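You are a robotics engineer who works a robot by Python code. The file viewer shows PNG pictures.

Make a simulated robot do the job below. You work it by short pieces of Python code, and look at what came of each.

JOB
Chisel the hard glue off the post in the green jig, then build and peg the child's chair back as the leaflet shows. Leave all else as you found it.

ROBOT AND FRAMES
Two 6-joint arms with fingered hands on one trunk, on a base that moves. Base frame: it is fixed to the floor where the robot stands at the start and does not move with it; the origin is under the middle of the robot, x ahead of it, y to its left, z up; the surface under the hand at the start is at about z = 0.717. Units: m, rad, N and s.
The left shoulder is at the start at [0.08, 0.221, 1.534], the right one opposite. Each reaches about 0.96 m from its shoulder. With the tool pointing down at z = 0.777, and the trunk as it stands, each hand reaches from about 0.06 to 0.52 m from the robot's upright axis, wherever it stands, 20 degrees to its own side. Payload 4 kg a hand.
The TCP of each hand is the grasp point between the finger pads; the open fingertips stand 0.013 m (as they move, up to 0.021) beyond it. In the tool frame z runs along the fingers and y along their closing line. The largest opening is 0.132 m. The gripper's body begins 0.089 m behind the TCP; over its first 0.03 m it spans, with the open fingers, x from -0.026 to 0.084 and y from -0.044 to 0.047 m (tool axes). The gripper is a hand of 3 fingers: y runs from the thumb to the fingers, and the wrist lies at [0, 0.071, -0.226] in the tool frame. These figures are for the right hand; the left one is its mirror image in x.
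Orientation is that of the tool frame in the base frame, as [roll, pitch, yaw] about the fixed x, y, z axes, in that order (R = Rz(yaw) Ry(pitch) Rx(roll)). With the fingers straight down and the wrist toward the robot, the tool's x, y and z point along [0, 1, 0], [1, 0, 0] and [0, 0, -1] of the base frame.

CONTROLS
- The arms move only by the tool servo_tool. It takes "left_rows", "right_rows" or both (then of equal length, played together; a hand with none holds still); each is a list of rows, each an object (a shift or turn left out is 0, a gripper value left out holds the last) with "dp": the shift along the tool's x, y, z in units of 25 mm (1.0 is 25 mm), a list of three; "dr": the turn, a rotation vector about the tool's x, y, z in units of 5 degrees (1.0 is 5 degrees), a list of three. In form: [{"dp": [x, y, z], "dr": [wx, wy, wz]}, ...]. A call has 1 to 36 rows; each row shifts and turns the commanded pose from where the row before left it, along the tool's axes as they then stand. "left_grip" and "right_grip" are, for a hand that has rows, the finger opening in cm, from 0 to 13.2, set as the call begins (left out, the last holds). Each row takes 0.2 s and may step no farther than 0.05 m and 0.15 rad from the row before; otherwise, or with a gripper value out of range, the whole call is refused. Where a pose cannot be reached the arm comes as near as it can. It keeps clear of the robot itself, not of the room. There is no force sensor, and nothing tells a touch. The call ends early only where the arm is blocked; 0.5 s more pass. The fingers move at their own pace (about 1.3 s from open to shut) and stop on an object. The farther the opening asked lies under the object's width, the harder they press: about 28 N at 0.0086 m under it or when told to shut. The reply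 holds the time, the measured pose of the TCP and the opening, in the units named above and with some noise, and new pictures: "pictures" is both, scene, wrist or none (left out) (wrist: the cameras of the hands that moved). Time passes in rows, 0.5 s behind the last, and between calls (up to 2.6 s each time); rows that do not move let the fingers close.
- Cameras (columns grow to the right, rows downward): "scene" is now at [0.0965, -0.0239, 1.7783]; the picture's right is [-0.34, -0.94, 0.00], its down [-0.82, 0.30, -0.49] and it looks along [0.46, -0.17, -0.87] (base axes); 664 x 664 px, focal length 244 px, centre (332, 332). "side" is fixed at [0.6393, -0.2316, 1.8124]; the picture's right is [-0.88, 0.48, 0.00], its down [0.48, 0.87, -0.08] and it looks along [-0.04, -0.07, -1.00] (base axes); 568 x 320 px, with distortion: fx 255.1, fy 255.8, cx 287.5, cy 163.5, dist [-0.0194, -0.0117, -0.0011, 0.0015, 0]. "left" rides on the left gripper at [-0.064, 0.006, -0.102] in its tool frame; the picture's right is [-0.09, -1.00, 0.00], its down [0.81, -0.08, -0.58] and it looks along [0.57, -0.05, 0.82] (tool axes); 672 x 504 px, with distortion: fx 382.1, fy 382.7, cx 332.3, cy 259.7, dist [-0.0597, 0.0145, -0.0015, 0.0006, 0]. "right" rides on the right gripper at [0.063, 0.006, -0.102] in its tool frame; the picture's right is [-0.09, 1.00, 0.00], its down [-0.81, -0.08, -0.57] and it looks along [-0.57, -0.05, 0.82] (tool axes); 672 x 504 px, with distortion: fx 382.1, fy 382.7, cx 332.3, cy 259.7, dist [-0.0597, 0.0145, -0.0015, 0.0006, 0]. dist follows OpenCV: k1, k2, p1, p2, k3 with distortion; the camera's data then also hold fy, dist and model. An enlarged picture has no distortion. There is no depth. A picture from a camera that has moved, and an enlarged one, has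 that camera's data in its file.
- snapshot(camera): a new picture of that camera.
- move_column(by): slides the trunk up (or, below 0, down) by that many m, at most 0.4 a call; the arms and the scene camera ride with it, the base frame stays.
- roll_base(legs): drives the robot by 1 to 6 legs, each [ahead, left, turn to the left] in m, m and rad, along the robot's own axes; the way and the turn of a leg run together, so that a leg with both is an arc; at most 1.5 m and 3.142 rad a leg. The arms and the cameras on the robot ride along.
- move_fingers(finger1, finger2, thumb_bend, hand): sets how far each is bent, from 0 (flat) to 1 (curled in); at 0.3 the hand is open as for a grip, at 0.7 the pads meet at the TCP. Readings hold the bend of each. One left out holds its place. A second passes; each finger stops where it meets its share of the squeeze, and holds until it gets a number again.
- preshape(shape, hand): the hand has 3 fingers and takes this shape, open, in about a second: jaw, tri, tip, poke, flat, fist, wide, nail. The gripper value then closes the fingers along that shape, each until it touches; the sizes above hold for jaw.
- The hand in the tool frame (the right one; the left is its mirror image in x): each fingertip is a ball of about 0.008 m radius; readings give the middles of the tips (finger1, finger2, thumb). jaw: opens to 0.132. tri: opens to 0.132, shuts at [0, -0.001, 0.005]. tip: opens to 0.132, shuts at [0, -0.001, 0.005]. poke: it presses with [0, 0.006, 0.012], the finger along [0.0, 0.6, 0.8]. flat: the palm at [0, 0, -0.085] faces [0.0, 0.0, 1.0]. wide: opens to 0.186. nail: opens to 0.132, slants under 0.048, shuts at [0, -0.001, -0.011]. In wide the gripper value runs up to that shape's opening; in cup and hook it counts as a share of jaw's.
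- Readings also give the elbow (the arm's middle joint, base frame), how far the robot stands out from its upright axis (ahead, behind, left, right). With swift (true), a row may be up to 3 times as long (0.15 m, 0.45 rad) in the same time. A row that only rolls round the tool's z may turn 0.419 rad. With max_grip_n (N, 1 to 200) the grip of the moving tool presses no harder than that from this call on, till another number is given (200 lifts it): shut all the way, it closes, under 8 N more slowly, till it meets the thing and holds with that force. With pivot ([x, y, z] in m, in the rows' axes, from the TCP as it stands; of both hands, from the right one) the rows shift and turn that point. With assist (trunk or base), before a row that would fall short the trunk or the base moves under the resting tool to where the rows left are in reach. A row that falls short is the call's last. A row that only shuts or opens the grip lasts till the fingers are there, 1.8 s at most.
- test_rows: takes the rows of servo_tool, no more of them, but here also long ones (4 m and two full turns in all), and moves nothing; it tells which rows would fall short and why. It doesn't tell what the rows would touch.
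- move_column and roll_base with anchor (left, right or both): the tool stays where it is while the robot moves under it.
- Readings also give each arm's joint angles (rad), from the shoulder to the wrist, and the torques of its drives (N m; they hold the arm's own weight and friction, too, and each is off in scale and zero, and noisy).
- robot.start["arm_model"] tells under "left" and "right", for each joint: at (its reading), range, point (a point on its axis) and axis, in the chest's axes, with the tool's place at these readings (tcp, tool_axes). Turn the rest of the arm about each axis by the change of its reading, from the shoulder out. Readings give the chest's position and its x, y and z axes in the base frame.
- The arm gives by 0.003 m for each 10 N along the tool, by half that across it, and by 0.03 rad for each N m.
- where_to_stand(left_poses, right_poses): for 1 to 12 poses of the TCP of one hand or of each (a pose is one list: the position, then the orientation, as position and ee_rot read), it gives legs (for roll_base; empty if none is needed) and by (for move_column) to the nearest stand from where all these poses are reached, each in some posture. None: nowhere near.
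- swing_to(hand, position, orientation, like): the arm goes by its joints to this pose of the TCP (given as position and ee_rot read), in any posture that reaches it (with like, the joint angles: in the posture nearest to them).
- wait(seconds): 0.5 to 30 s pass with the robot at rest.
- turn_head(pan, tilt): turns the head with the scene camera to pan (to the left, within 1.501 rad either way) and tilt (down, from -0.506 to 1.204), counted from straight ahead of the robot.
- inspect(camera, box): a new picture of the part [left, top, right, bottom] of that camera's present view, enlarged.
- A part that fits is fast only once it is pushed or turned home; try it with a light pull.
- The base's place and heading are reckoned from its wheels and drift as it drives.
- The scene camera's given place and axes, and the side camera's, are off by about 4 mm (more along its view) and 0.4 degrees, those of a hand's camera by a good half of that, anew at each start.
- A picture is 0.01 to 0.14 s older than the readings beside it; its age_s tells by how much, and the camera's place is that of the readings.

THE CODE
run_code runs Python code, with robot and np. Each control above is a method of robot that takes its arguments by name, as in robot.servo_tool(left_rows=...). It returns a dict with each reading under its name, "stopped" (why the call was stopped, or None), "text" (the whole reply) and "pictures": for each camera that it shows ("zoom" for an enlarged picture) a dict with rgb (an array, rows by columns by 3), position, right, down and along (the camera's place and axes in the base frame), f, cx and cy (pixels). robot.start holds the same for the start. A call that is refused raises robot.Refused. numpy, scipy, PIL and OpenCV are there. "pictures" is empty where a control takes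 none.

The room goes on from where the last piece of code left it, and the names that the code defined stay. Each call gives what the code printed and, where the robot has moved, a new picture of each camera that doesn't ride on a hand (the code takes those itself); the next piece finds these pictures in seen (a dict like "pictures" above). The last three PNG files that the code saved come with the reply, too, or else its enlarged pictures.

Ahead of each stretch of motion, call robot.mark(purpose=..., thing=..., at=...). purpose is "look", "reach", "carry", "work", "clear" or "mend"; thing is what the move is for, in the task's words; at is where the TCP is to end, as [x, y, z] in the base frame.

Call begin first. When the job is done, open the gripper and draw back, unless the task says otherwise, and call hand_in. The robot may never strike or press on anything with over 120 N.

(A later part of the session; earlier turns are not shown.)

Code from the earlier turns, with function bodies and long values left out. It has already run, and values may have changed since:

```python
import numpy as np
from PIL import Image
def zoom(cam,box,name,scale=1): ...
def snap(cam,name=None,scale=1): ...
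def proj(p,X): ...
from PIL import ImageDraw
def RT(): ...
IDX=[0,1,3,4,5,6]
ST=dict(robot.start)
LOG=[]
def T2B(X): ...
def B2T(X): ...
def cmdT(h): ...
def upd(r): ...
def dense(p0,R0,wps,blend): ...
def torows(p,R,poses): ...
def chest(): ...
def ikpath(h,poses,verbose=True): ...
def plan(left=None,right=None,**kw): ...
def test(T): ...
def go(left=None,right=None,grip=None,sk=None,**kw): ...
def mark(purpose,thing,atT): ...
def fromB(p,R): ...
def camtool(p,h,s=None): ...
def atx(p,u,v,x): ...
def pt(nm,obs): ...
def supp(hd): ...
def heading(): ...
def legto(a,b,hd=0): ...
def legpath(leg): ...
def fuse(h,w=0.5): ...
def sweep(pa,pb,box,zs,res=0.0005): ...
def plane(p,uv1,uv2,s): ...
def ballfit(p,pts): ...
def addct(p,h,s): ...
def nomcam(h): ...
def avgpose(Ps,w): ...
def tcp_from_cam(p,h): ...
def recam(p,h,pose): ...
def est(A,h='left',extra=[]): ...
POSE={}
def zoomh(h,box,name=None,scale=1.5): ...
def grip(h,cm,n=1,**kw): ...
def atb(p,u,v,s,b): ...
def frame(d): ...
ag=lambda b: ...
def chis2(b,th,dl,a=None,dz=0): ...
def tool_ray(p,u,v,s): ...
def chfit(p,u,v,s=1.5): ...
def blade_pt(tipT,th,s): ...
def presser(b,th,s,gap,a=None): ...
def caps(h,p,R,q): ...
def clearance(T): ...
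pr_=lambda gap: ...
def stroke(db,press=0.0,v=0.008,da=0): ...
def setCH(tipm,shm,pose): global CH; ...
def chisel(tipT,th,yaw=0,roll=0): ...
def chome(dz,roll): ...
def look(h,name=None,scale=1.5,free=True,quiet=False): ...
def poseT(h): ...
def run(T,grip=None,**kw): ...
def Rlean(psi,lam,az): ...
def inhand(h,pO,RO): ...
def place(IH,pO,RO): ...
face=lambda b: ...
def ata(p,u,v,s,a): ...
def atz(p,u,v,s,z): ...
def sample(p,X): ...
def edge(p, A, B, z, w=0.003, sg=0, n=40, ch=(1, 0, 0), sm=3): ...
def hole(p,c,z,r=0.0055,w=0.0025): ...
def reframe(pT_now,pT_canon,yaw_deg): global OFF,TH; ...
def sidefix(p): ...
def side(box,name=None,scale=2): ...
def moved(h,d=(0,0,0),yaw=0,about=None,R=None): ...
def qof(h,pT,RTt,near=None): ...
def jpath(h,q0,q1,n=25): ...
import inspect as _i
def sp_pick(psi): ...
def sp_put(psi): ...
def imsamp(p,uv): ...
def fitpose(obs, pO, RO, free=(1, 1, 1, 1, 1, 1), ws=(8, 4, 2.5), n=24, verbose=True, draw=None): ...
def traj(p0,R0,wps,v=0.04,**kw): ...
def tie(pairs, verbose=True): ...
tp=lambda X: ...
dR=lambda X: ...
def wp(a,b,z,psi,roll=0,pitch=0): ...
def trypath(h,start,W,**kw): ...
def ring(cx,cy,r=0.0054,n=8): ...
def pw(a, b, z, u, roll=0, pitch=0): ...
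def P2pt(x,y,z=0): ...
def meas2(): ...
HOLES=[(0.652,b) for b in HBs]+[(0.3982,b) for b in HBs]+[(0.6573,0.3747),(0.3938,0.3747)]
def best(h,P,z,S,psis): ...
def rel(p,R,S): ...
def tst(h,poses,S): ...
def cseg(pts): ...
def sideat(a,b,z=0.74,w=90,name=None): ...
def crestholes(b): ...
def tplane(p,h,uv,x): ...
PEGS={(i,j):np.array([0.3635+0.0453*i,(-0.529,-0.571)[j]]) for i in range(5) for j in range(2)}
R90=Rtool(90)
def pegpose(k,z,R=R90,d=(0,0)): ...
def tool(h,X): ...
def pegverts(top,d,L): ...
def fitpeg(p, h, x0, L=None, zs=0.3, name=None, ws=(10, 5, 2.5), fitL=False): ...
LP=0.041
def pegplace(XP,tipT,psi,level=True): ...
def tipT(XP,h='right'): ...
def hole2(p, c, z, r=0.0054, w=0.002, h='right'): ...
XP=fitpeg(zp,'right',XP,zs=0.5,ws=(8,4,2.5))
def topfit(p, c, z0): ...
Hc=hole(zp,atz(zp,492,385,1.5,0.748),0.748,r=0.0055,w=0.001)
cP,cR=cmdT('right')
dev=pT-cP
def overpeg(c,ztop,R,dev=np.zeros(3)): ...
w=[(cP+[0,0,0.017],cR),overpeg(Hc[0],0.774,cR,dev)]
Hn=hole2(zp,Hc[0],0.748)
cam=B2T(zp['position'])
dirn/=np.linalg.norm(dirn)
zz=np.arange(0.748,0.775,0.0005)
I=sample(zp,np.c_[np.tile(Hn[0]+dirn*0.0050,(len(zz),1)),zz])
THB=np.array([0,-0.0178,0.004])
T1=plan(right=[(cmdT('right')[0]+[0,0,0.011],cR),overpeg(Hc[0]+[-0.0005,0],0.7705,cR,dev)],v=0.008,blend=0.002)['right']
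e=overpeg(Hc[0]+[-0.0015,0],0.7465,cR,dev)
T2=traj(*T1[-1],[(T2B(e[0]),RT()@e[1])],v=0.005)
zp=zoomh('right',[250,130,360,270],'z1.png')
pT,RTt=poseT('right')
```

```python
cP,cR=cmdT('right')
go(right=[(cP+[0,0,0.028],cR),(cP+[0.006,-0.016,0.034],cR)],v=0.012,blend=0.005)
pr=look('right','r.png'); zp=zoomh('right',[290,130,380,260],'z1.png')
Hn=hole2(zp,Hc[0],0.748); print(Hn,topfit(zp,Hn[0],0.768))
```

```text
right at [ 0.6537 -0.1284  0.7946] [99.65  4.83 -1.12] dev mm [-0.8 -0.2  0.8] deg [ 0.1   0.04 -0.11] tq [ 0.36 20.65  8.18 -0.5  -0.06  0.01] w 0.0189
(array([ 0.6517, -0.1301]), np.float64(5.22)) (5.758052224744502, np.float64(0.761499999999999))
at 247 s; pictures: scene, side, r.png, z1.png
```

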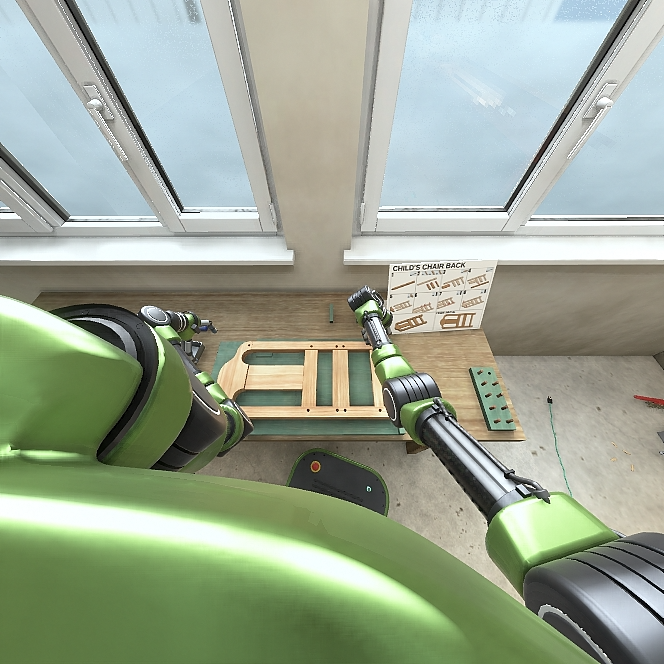

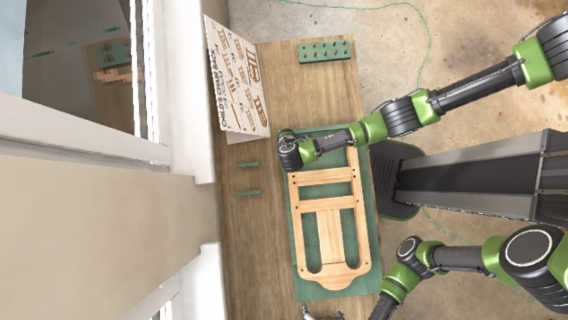

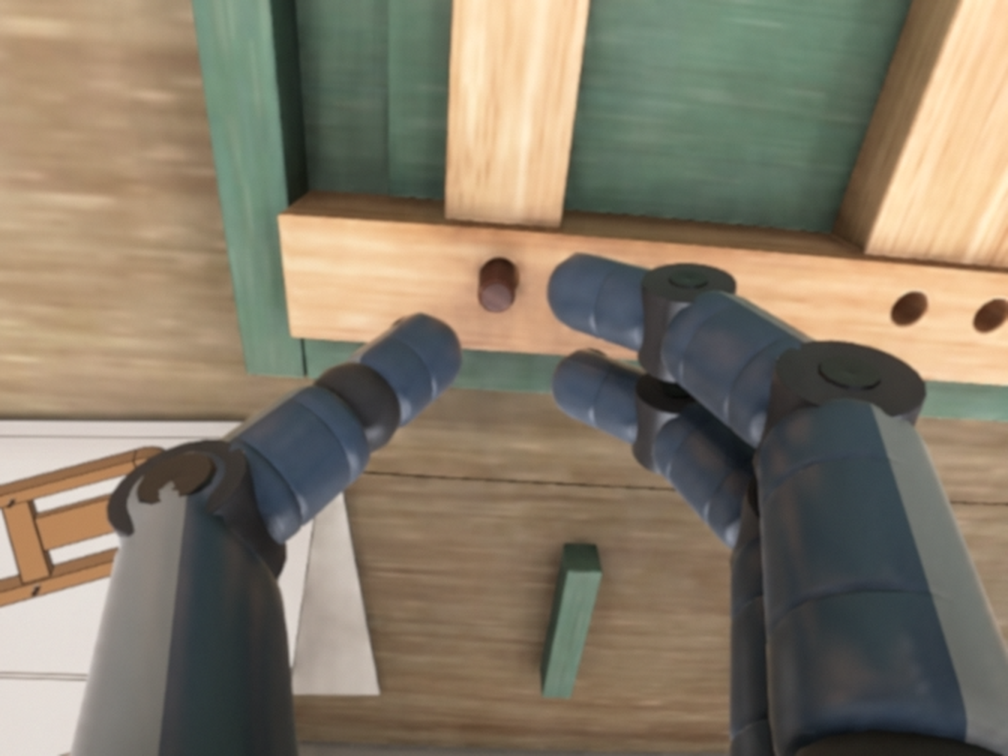

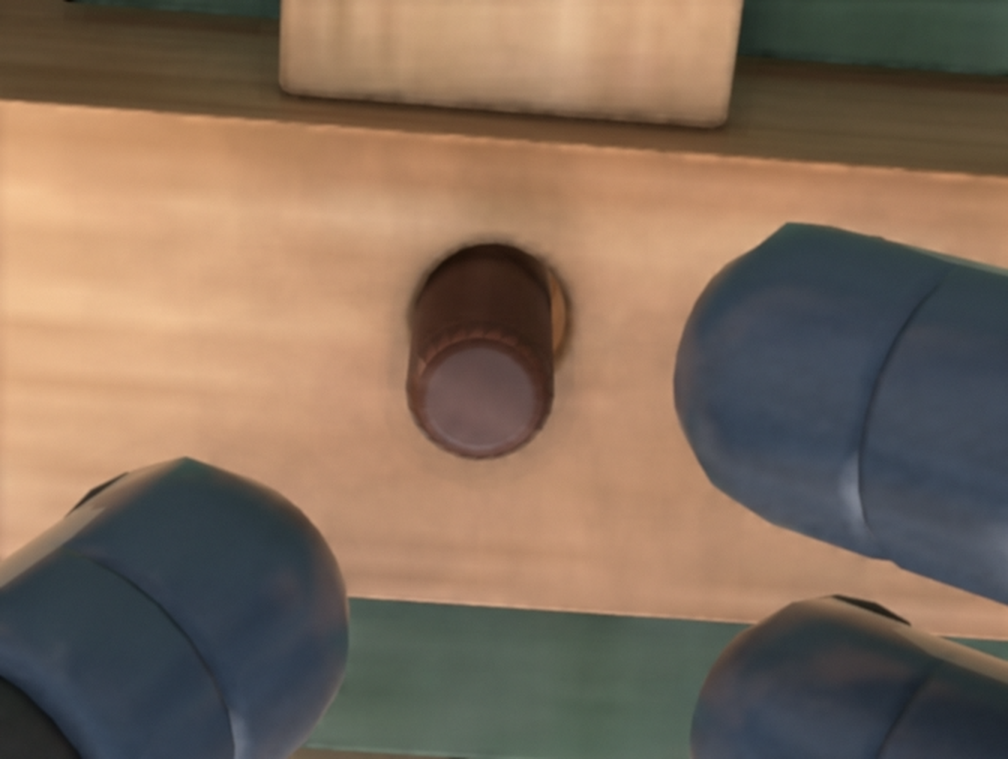

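```python
GX=0.0065
def pegpose(k,z,R=R90): return np.array([*PEGS[k],z])-R@[GX,0,0],R
def topeg(k):
    mark('reach','peg',pegpose(k,0.7475)[0]); cP,cR=cmdT('right'); e=pegpose(k,0.772)
    d=e[0]-cP; d[2]=0; n=np.linalg.norm(d); d/=n
    W=[(np.array([*(cP+d*0.05)[:2],0.80]),cR),(np.array([*(e[0]-d*0.06)[:2],0.795]),R90),e]
    if cP[2]<0.785: W=[(np.array([cP[0],cP[1],0.795]),cR)]+W[1:]
    go(right=W,v=0.047,blend=0.03)
def seepeg(k,name='z1.png'):
    pr=look('right'); u,v=proj(pr,T2B([*PEGS[k],0.742])); zp=zoomh('right',[u-50,v-45,u+50,v+45],name)
    c=PEGS[k]
    # the top: bright flat face inside a darker chamfer and side
    th=np.linspace(0,2*np.pi,40,endpoint=False); D=np.stack([np.cos(th),np.sin(th),0*th],1); g=np.arange(-0.004,0.00401,0.0001)
    A,B=np.meshgrid(c[0]+g,c[1]+g,indexing='ij'); C=np.stack([A,B,np.full_like(A,0.7505)],-1)[:,:,None]
    f=lambda r:(lambda I:np.log(I[...,0]+8))(sample(zp,C+r*D))
    red=lambda r:(lambda I:np.log(I[...,0]+8)-np.log(I[...,1]+8))(sample(zp,C+r*D))
    sc=(f(0.0033)-f(0.0046)).mean(-1)+(red(0.0046)-red(0.0056)).mean(-1); i,j=np.unravel_index(sc.argmax(),sc.shape); top=np.array([A[i,j],B[i,j]])
    if name:
        im=Image.open(name); dr=ImageDraw.Draw(im)
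        for u,v in (proj(zp,T2B(np.array([*top,0.7505])+0.004*D))+.5)*1.5: dr.ellipse([u-1,v-1,u+1,v+1],fill=(0,255,255))
        im.save(name)
    print(' peg top',top,'in tool',np.round(tool('right',[*top,0.7505])*1e3,1)); return top
topeg((4,0)); top=seepeg((4,0))
sd=sideat(0.652,-0.10,0.75,50,'sd.png'); u,v=proj(snap('scene'),T2B([0.652,-0.128,0.755])); zc=zoom('scene',[int(u-20),int(v-20),int(u+20),int(v+20)],'z2.png',1.5)
```

```text
right at [ 0.5536 -0.5297  0.7718] [90.2   0.08 -0.18] dev mm [ 2.4 -0.2 -0.2] deg [0.18 0.08 0.2 ] tq [ 0.11 18.38  7.93 -0.49  0.37  0.07] w 0.0189
 peg top [ 0.5457 -0.5294] in tool [ 7.5  0.2 21.3]
at 250 s; pictures: scene, side, z1.png, sd.png, z2.png
```

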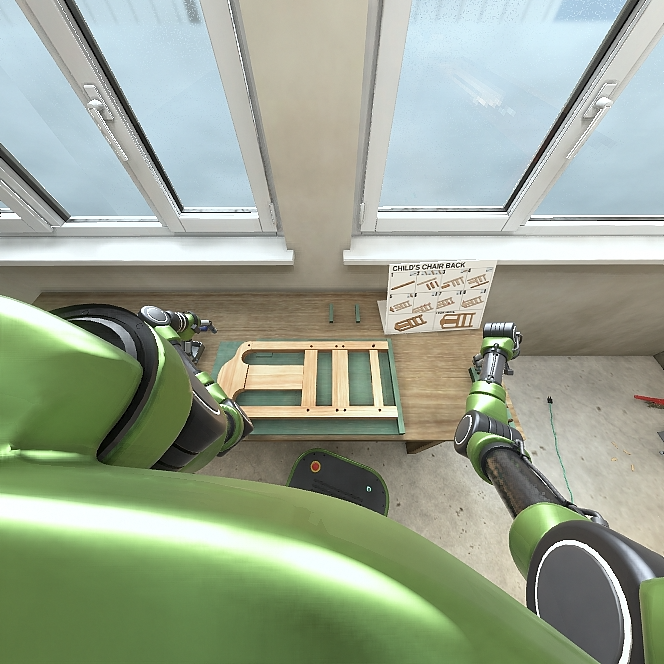

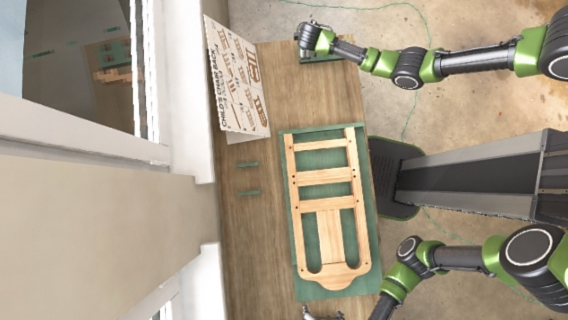

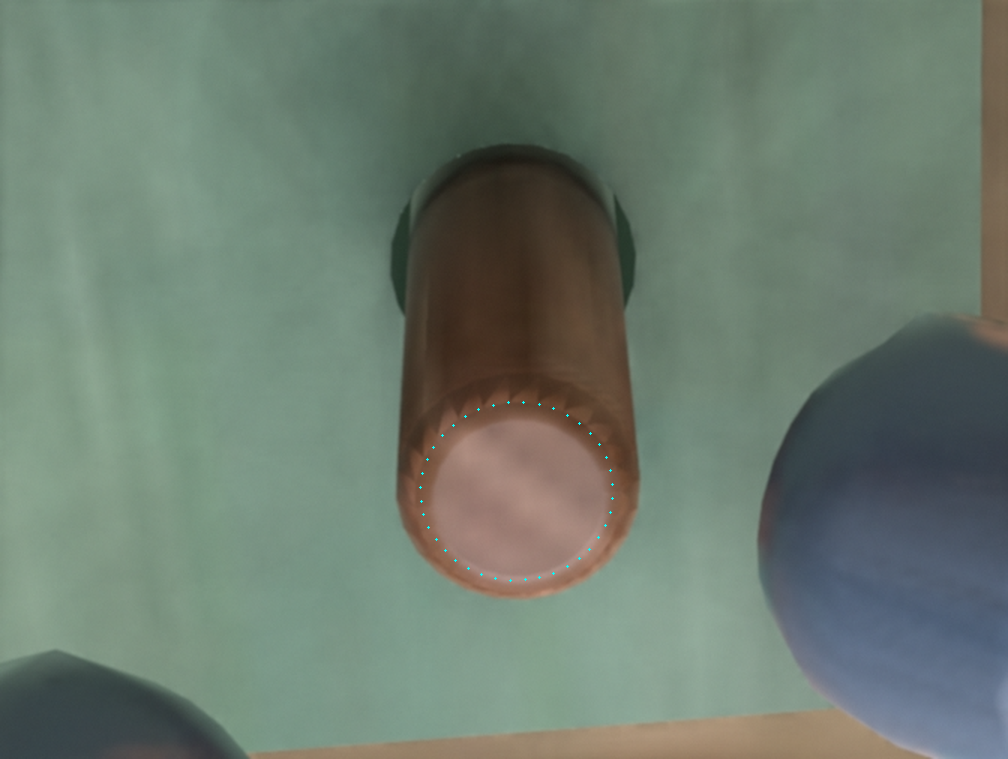

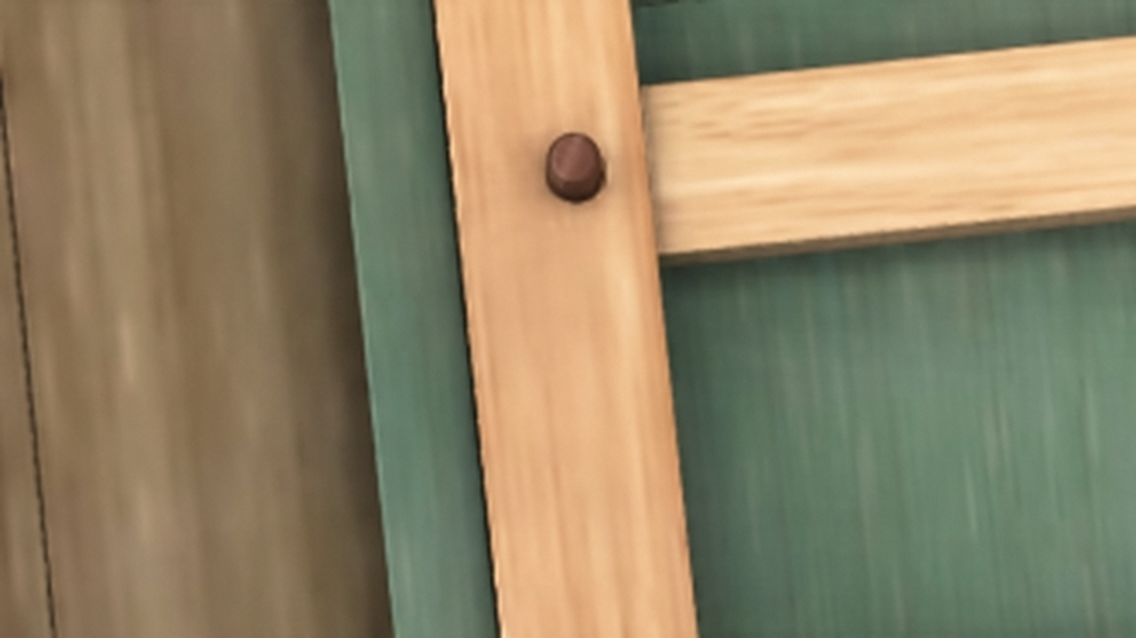

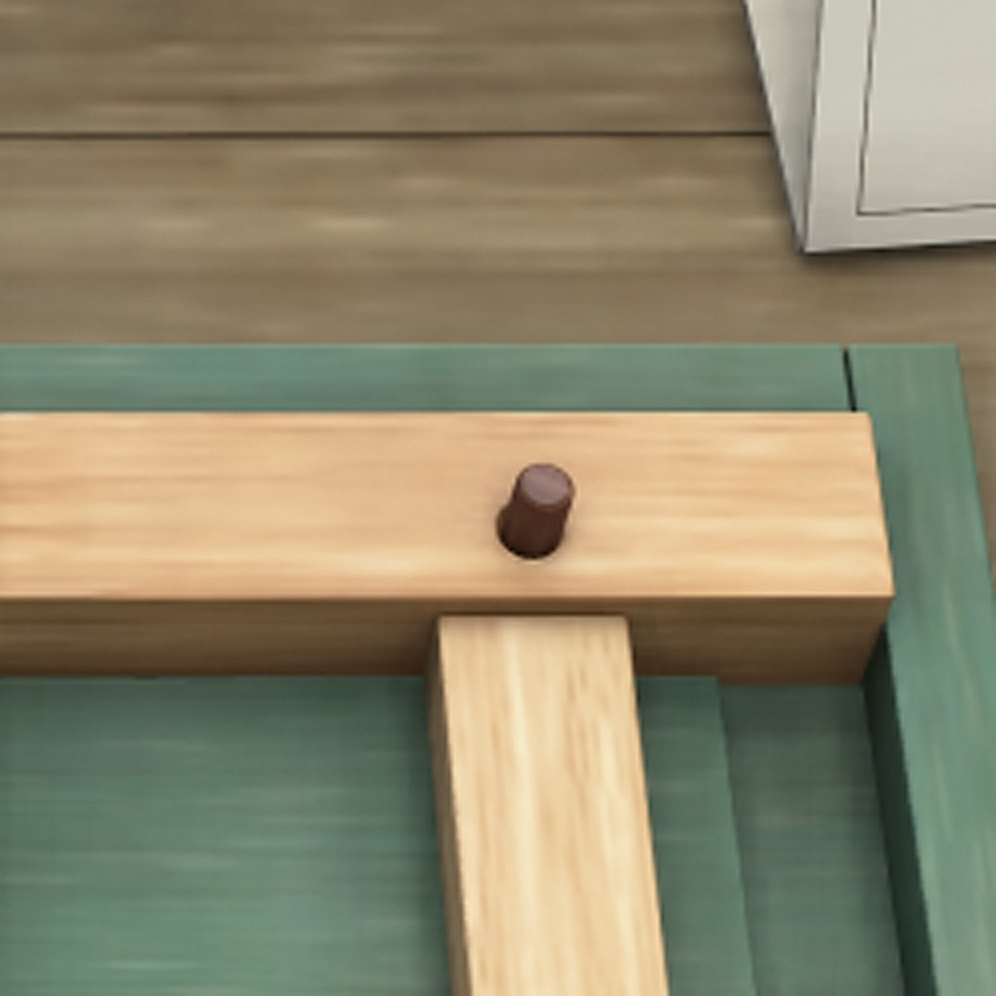

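```python
def pickpeg(top,name='z1.png'):
    global XP
    pT,RTt=poseT('right'); d=np.array([*top,0.7475])-RTt@[GX,0,0]-pT
    go(right=[moved('right',(d[0],d[1],-0.008)),moved('right',d)],v=0.012,blend=0.005)
    pr=look('right'); zp=zoomh('right',[280,130,380,260],'z0.png'); X=atz(zp,0,0,1,0.75)
    upd(robot.move_fingers(finger1=0.70,thumb_bend=0.70,hand='right')); print(' ',ST['right_fingertips'],ST['right_bend'])
    zt=POSE['right'][0][2]
    go(right=[moved('right',(0,0,0.052))],v=0.018,acc=0.3)
    pr=look('right'); zp=zoomh('right',[280,130,380,260])
    XP=fitpeg(zp,'right',[GX*1e3+1,0,(zt-0.751)*1e3-1,GX*1e3-1,-0.5],zs=1.0,name=name,ws=(22,12,6,2.5))
    return zp
src=_i.getsource(pegverts).replace("((0,RP-0.0009),(0.001,RP),(L-0.001,RP),(L,RP-0.0009))","((0,RP-0.0014),(0.0014,RP),(L-0.0014,RP),(L,RP-0.0014))"); exec(src)
zp=pickpeg(top)
```

```text
right at [ 0.5522 -0.5288  0.7463] [90.23  0.01 -0.18] dev mm [-0.   0.6 -1.2] deg [ 0.03 -0.05  0.06] tq [ 0.69 17.84  7.58 -0.47  0.38  0.06] w 0.0189
  [[0.012, 0.0104, 0.006], [-0.0122, 0.0173, 0.005], [-0.0004, -0.0084, 0.004]] [0.68, 0.64, 0.7]
  right at [ 0.5523 -0.5291  0.7984] [90.29 -0.01 -0.17] dev mm [ 0.2 -0.1 -0.4] deg [ 0.   -0.05  0.08] tq [ 0.89 18.11  8.04 -0.39  0.25  0.  ] w 0.0074
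 peg top [ 4.62  0.64 -1.04] tip [ 3.47 -1.78] tilt deg [-1.6 -3.4] n 144 res 0.37
at 254 s; pictures: scene, side, z0.png, z1.png
```

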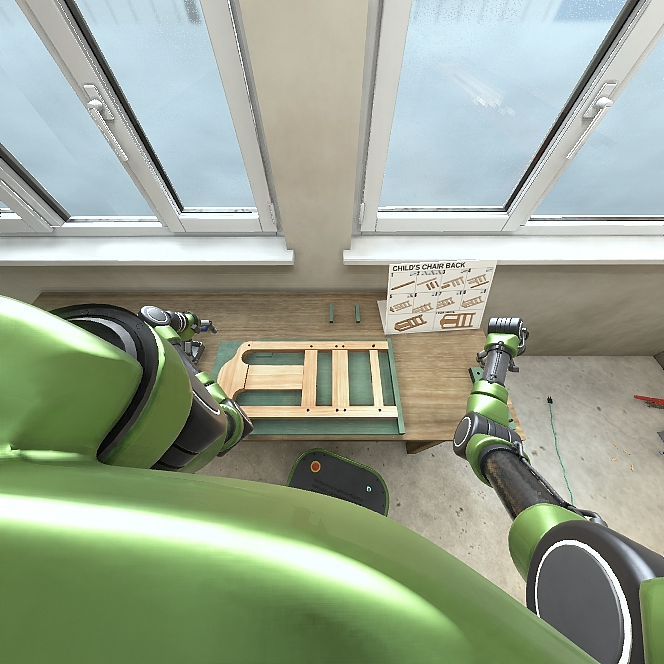

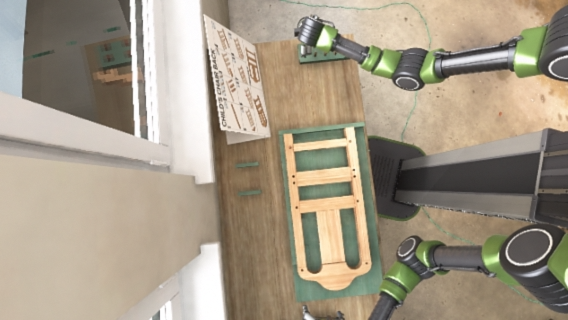

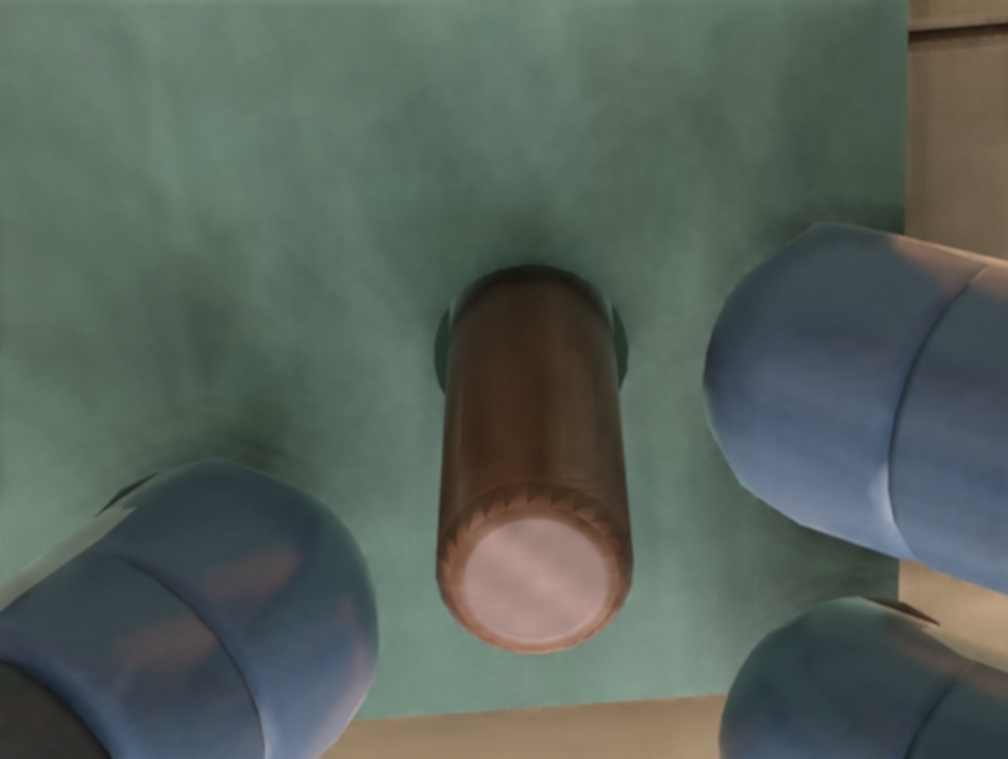

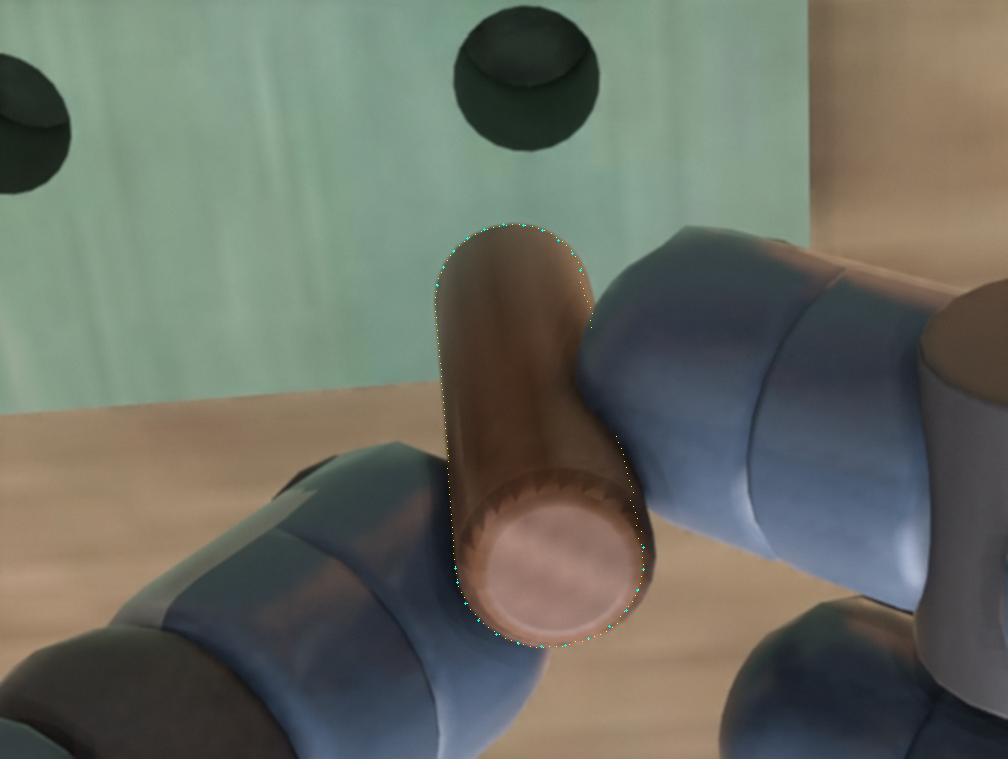

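```python
XP=fitpeg(zp,'right',[7.2,0.8,-5.9,5.5,-1.6],zs=0.08,name='z1.png',ws=(10,5,2.5))
XP=fitpeg(zp,'right',XP,zs=2,ws=(2.5,2.5))
H=hole(zp,atz(zp,527,78,1.5,0.7255),0.7255,r=0.0058,w=0.0015); print(H,'bottom',ata(zp,527,87,1.5,H[0][0]+H[1]))
```

```text
peg top [ 8.    1.14 -6.25] tip [ 5.44 -1.49] tilt deg [-3.6 -3.7] n 140 res 0.32
 peg top [ 8.42  1.15 -6.89] tip [ 5.68 -1.43] tilt deg [-3.8 -3.6] n 139 res 0.30
(array([ 0.5456, -0.5291]), 0.0058, 48) bottom [ 0.5514 -0.5295  0.7098]
at 254 s; pictures: z1.png
```

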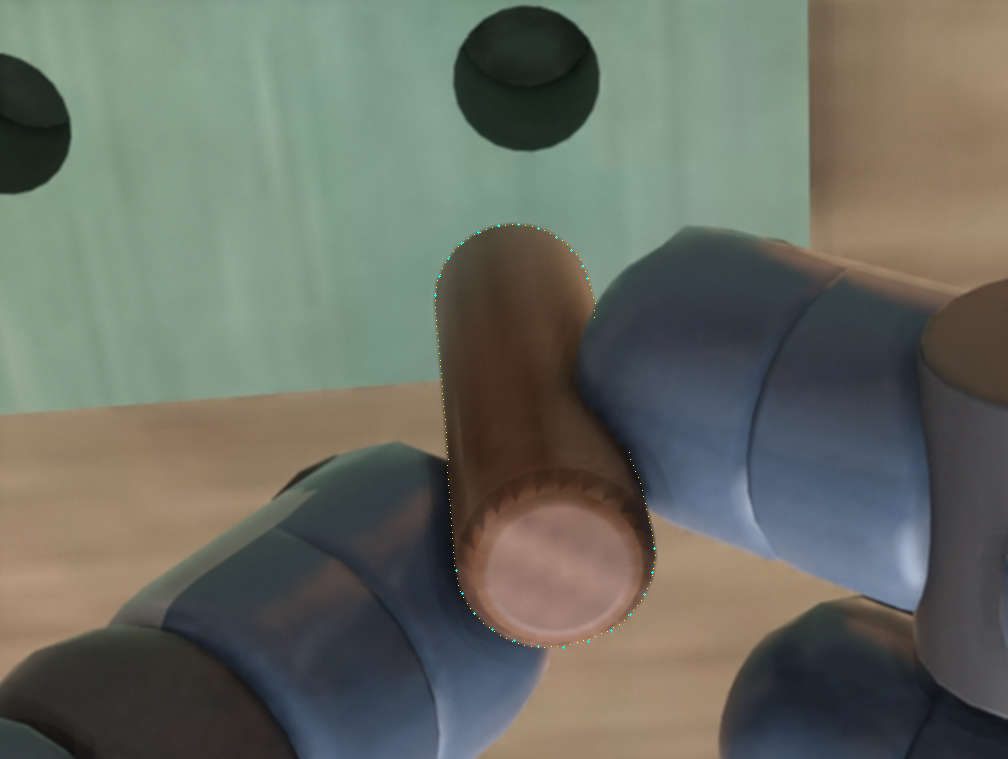

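```python
DH=np.array([-0.0003,-0.002])
def tohole(Hc,psi,hov=0.005,via=None):
    global XP
    tg=pegplace(XP,[*(np.array(Hc)+DH),0.748+hov],psi); cP,cR=cmdT('right'); mark('carry','peg',tg[0]-[0,0,0.024])
    d=tg[0]-cP; d[2]=0; d/=np.linalg.norm(d)
    W=[(np.array([*(cP+d*0.06)[:2],0.82]),cR)]+(via or [])+[(np.array([*(tg[0]-d*0.04)[:2],0.822]),tg[1]),tg]
    go(right=W,v=0.047,blend=0.025)
    return seehole(np.array(Hc)+DH)
def seehole(Hc,name='z1.png'):
    global XP
    pr=look('right','r.png'); zp=zoomh('right',[280,130,380,260],name)
    XP=fitpeg(zp,'right',XP,zs=0.1,ws=(8,4,2.5))
    # coarse: darkest disc near the expected place, on the arc facing the camera
    cam=B2T(zp['position']); a0=np.arctan2(*(cam[:2]-Hc)[::-1]); th=a0+np.radians(np.linspace(-95,95,30)); D=np.stack([np.cos(th),np.sin(th),0*th],1); g=np.arange(-0.006,0.00601,0.0002)
    A,B=np.meshgrid(Hc[0]+g,Hc[1]+g,indexing='ij'); C=np.stack([A,B,np.full_like(A,0.748)],-1)[:,:,None]
    f=lambda r:np.log(sample(zp,C+r*D)[...,1]+8)
    lo=np.log(sample(zp,C+0.0068*D)[...,1]+8); sc=np.minimum(f(0.0060)-f(0.0048),0.6).mean(-1)+0.5*lo.mean(-1); i,j=np.unravel_index(sc.argmax(),sc.shape)
    Hn,r=hole2(zp,(A[i,j],B[i,j]),0.748,w=0.001); tp,d=tipT(XP)
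    im=Image.open(name); dr=ImageDraw.Draw(im); th=np.linspace(0,2*np.pi,40); D=np.stack([np.cos(th),np.sin(th),0*th],1)
    for u,v in (proj(zp,T2B(np.array([*Hn,0.748])+r*1e-3*D))+.5)*1.5: dr.ellipse([u-1,v-1,u+1,v+1],fill=(0,255,255))
    im.save(name)
    print(' hole',Hn,r,'tip',np.round(tp,4),'err mm',np.round((tp[:2]-Hn)*1e3,1),'axis',np.round(np.degrees(d[:2]),1))
    return Hn,tp,zp,pr
Hn,tp,zp,pr=tohole(HOLES[2],115,hov=0.007)
u,v=proj(pr,T2B([0.652,-0.130,0.756])); print(u,v); z1_=zoomh('right',[max(u-40,0),v-30,max(u-40,0)+80,v+30],'z2.png')
```

```text
right at [ 0.6586 -0.0058  0.7876] [114.95   3.91  -3.59] dev mm [-0.6 -0.  -0.9] deg [-0.06  0.05 -0.17] tq [ 1.05 21.62  7.7  -0.34 -0.08 -0.04] w 0.0074
 peg top [ 8.28  1.15 -6.84] tip [ 5.59 -1.55] tilt deg [-3.8 -3.8] n 142 res 0.29
 hole [ 0.652  -0.0077] 5.72 tip [ 0.6514 -0.0086  0.7544] err mm [-0.6 -0.9] axis [-0.  -0.2]
-23.415393544527547 72.5644904257812
at 258 s; pictures: scene, side, r.png, z1.png, z2.png
```

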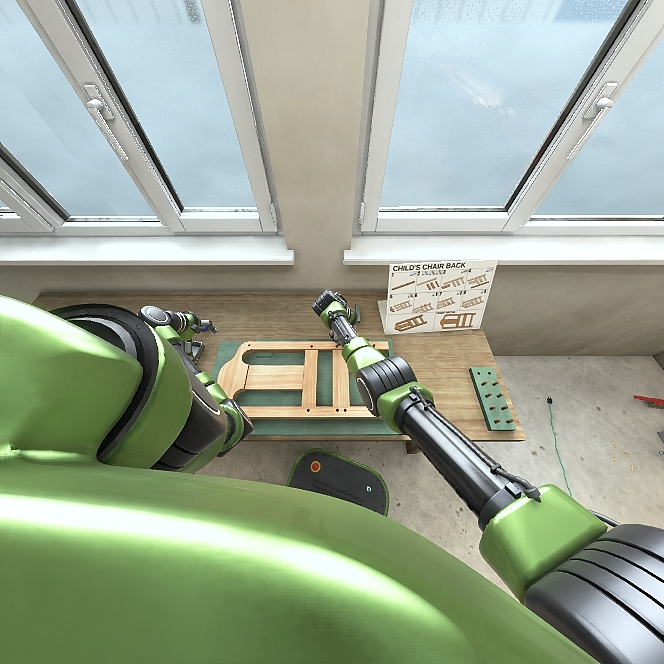

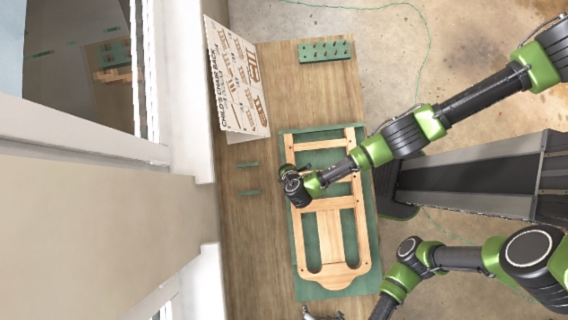

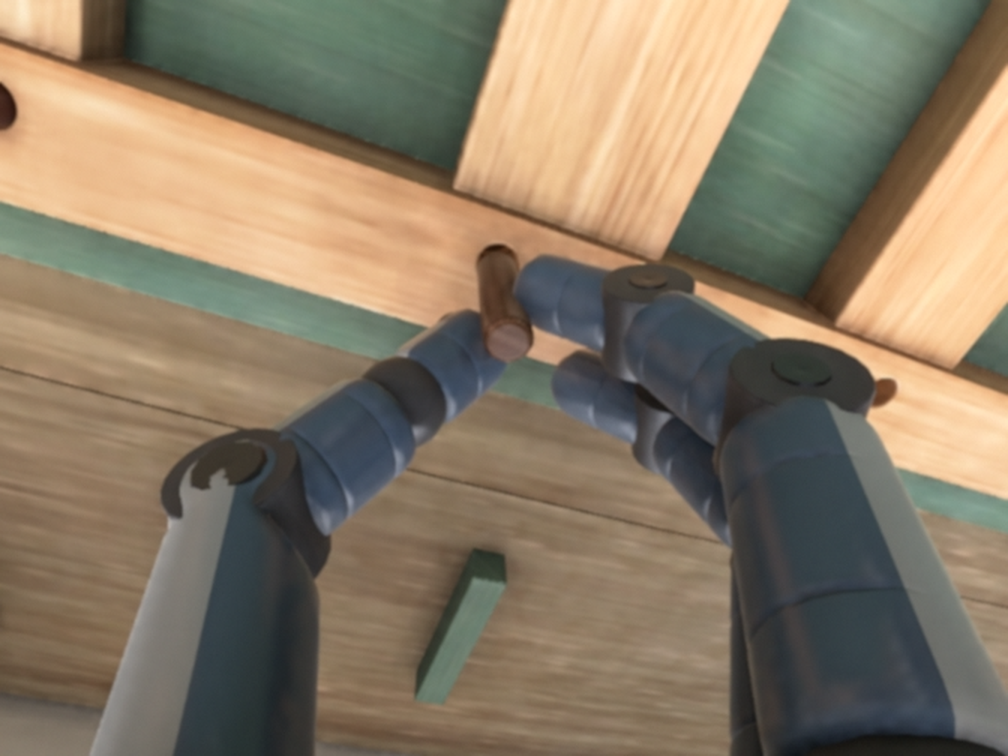

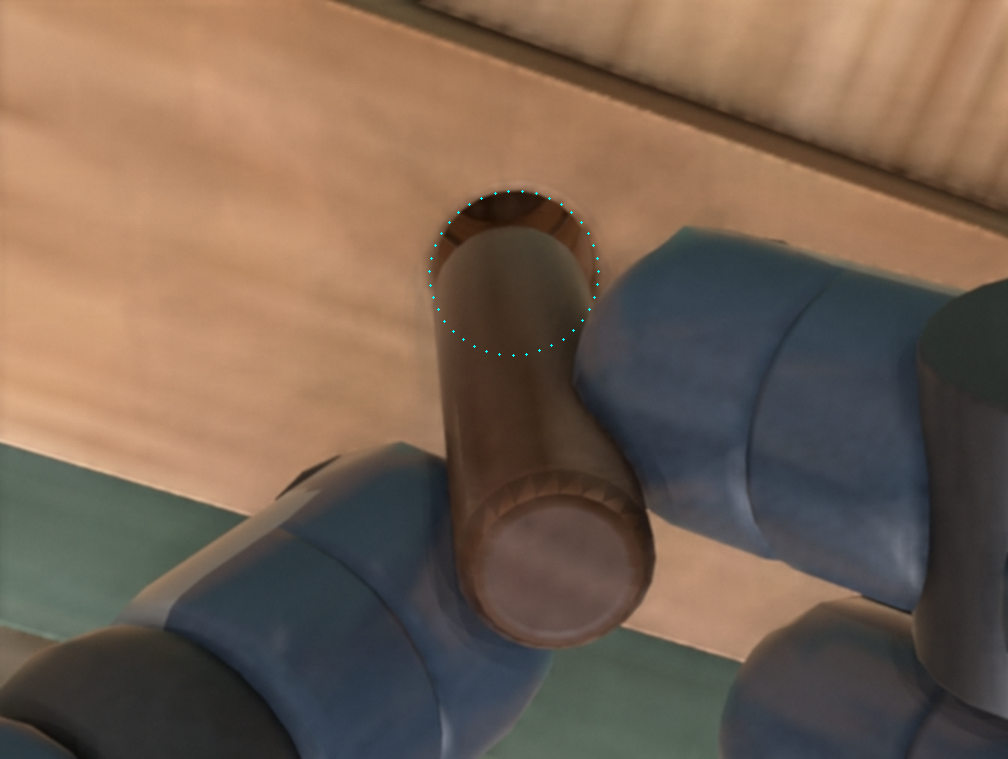

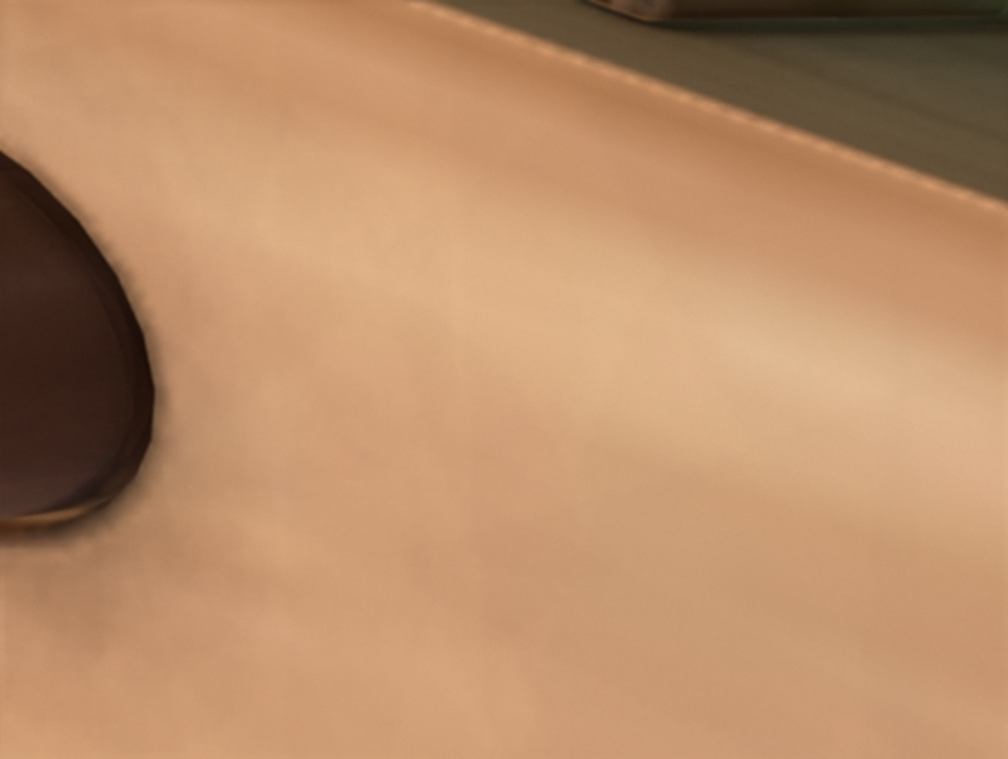

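```python
import inspect as _ins
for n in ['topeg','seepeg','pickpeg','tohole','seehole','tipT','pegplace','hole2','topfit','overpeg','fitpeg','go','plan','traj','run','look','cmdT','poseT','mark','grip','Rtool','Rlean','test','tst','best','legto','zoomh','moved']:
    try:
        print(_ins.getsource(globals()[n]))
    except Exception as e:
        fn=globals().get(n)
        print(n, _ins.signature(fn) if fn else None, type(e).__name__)
print(XP,Hn,tipT(XP))
```

```text
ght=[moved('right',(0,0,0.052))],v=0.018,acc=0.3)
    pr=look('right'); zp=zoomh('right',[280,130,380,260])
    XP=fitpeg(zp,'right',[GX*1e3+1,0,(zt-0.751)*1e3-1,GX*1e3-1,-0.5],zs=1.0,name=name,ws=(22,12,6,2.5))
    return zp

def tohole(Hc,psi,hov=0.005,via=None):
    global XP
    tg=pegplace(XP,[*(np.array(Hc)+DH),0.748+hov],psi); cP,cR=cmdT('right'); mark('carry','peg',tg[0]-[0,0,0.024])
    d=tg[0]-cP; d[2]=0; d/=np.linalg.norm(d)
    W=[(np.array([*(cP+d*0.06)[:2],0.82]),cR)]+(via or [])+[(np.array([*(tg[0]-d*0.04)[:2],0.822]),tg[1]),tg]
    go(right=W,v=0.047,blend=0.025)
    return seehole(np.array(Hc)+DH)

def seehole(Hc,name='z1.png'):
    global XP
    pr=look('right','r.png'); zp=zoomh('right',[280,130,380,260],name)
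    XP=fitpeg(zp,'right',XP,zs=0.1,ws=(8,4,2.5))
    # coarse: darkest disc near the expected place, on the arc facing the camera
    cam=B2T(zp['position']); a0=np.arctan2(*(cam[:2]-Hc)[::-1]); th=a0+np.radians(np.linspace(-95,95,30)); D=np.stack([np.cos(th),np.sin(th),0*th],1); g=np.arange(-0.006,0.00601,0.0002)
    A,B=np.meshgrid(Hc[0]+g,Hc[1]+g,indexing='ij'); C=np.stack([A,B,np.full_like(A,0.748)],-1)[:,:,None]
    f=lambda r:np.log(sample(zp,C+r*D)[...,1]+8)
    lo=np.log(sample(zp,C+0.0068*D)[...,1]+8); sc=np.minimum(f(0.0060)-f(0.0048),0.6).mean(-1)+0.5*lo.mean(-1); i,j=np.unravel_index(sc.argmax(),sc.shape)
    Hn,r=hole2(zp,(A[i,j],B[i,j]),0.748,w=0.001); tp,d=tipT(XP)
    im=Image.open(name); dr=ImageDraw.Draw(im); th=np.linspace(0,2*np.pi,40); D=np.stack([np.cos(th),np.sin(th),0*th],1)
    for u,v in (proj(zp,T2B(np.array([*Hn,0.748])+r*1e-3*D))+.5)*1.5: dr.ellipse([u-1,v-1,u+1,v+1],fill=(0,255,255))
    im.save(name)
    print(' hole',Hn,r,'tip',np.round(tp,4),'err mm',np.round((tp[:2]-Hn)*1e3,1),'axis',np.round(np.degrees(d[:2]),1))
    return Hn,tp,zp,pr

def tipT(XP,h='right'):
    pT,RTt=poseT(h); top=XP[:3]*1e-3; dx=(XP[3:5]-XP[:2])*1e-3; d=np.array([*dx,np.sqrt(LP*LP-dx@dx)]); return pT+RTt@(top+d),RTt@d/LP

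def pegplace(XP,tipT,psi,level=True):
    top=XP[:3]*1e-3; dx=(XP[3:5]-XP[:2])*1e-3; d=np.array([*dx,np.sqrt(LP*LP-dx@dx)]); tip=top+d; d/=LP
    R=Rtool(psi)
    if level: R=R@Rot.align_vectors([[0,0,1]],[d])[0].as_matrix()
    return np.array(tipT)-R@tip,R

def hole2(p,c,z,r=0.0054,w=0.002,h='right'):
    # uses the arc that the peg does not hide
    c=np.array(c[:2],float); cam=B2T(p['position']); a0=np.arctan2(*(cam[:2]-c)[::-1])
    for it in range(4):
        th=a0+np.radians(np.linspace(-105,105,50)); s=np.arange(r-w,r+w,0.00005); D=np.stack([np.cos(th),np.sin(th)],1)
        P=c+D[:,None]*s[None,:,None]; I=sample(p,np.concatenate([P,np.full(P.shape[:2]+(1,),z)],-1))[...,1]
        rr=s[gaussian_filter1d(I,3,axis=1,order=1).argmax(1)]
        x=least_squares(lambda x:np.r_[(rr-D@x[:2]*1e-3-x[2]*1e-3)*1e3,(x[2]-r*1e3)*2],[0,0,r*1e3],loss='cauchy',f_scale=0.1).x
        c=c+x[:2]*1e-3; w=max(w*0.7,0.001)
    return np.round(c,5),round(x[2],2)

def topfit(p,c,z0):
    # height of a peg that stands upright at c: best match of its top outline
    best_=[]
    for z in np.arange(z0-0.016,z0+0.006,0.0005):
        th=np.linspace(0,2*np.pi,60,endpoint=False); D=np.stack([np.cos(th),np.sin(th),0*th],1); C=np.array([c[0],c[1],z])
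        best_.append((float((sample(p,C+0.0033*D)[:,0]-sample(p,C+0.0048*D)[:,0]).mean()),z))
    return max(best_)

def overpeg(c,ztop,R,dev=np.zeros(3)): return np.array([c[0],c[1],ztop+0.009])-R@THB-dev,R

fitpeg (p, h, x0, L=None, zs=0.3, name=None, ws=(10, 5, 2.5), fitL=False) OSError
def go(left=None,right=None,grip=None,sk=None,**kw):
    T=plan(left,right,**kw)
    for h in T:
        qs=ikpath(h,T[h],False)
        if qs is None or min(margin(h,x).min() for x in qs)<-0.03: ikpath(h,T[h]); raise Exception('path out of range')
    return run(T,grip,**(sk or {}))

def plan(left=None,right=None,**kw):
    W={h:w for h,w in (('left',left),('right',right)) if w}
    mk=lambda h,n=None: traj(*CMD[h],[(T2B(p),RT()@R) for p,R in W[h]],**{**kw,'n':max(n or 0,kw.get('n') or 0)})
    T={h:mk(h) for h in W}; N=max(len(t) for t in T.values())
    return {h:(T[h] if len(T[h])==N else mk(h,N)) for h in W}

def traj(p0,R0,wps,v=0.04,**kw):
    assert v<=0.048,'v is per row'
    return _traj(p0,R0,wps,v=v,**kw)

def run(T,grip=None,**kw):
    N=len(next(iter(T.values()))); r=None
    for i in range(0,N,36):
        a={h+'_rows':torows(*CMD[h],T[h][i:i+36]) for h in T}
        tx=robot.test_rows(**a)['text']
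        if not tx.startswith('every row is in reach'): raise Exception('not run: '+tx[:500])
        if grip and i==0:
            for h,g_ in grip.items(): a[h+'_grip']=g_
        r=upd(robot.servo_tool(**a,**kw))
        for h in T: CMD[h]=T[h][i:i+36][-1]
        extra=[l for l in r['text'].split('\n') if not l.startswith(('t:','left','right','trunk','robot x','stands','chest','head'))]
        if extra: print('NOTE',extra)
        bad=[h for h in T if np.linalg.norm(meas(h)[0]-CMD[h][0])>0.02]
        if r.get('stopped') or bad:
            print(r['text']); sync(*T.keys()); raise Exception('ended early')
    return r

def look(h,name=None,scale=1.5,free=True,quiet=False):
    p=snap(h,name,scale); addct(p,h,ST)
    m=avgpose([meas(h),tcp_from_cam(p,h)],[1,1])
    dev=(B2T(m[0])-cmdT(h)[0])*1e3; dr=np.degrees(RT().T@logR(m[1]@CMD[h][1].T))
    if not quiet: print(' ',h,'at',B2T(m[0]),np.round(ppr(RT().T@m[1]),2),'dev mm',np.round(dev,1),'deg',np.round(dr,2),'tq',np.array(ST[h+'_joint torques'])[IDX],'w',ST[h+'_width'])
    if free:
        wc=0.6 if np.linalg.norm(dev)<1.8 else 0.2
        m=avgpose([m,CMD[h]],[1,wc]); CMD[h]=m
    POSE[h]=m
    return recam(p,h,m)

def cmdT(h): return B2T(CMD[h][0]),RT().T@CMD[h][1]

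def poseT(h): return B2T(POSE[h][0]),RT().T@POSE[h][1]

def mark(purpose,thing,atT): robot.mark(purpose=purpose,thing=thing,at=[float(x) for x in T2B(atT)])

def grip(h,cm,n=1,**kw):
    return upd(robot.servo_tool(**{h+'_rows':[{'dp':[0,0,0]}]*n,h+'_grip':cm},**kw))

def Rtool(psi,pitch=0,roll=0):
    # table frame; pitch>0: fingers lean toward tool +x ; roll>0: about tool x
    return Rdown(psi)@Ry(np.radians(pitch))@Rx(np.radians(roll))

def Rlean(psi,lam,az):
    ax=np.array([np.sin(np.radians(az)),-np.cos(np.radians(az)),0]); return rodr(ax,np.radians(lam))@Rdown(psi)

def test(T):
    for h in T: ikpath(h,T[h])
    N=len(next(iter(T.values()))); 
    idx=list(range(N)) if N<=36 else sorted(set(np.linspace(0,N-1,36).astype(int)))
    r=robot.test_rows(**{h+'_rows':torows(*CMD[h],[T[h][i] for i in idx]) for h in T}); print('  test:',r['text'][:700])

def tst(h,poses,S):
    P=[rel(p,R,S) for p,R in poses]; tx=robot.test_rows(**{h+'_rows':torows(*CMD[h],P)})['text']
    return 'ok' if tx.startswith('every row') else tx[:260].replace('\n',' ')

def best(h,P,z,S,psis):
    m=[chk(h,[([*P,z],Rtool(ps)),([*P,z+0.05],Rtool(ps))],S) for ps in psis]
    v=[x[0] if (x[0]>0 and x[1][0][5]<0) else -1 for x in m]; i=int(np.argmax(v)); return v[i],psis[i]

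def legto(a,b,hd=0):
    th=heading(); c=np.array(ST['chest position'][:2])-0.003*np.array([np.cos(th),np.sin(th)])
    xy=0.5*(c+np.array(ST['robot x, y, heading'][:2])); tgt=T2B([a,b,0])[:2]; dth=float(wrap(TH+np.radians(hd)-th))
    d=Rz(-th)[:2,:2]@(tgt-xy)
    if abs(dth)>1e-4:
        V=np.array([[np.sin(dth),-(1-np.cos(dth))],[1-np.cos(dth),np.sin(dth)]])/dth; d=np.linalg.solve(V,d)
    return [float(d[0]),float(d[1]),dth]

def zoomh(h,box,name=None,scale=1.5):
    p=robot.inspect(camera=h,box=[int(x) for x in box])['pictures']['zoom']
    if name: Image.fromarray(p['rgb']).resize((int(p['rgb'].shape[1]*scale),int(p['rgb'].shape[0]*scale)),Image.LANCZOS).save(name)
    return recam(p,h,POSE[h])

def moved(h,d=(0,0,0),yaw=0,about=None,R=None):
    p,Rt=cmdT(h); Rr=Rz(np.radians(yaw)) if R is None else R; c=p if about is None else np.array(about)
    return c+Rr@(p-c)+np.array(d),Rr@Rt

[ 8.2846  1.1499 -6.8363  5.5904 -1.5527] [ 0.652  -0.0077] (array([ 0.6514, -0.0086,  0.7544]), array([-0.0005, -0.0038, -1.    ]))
at 258 s; pictures: none, as the robot has not moved
```

```python
print(LP,GX,DH,THB,HOLES)
pr=look('right','r.png'); zp=zoomh('right',[280,130,380,260],'z1.png')
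```

```text
0.041 0.0065 [-0.0003 -0.002 ] [ 0.     -0.0178  0.004 ] [(0.652, 0.1222), (0.652, 0.0206), (0.652, -0.0065), (0.652, -0.128), (0.3982, 0.1222), (0.3982, 0.0206), (0.3982, -0.0065), (0.3982, -0.128), (0.6573, 0.3747), (0.3938, 0.3747)]
  right at [ 0.6586 -0.0058  0.7876] [114.95   3.91  -3.59] dev mm [-0.2 -0.  -0.3] deg [-0.02  0.02 -0.06] tq [ 1.05 21.62  7.7  -0.34 -0.08 -0.04] w 0.0074
at 258 s; pictures: r.png, z1.png
```

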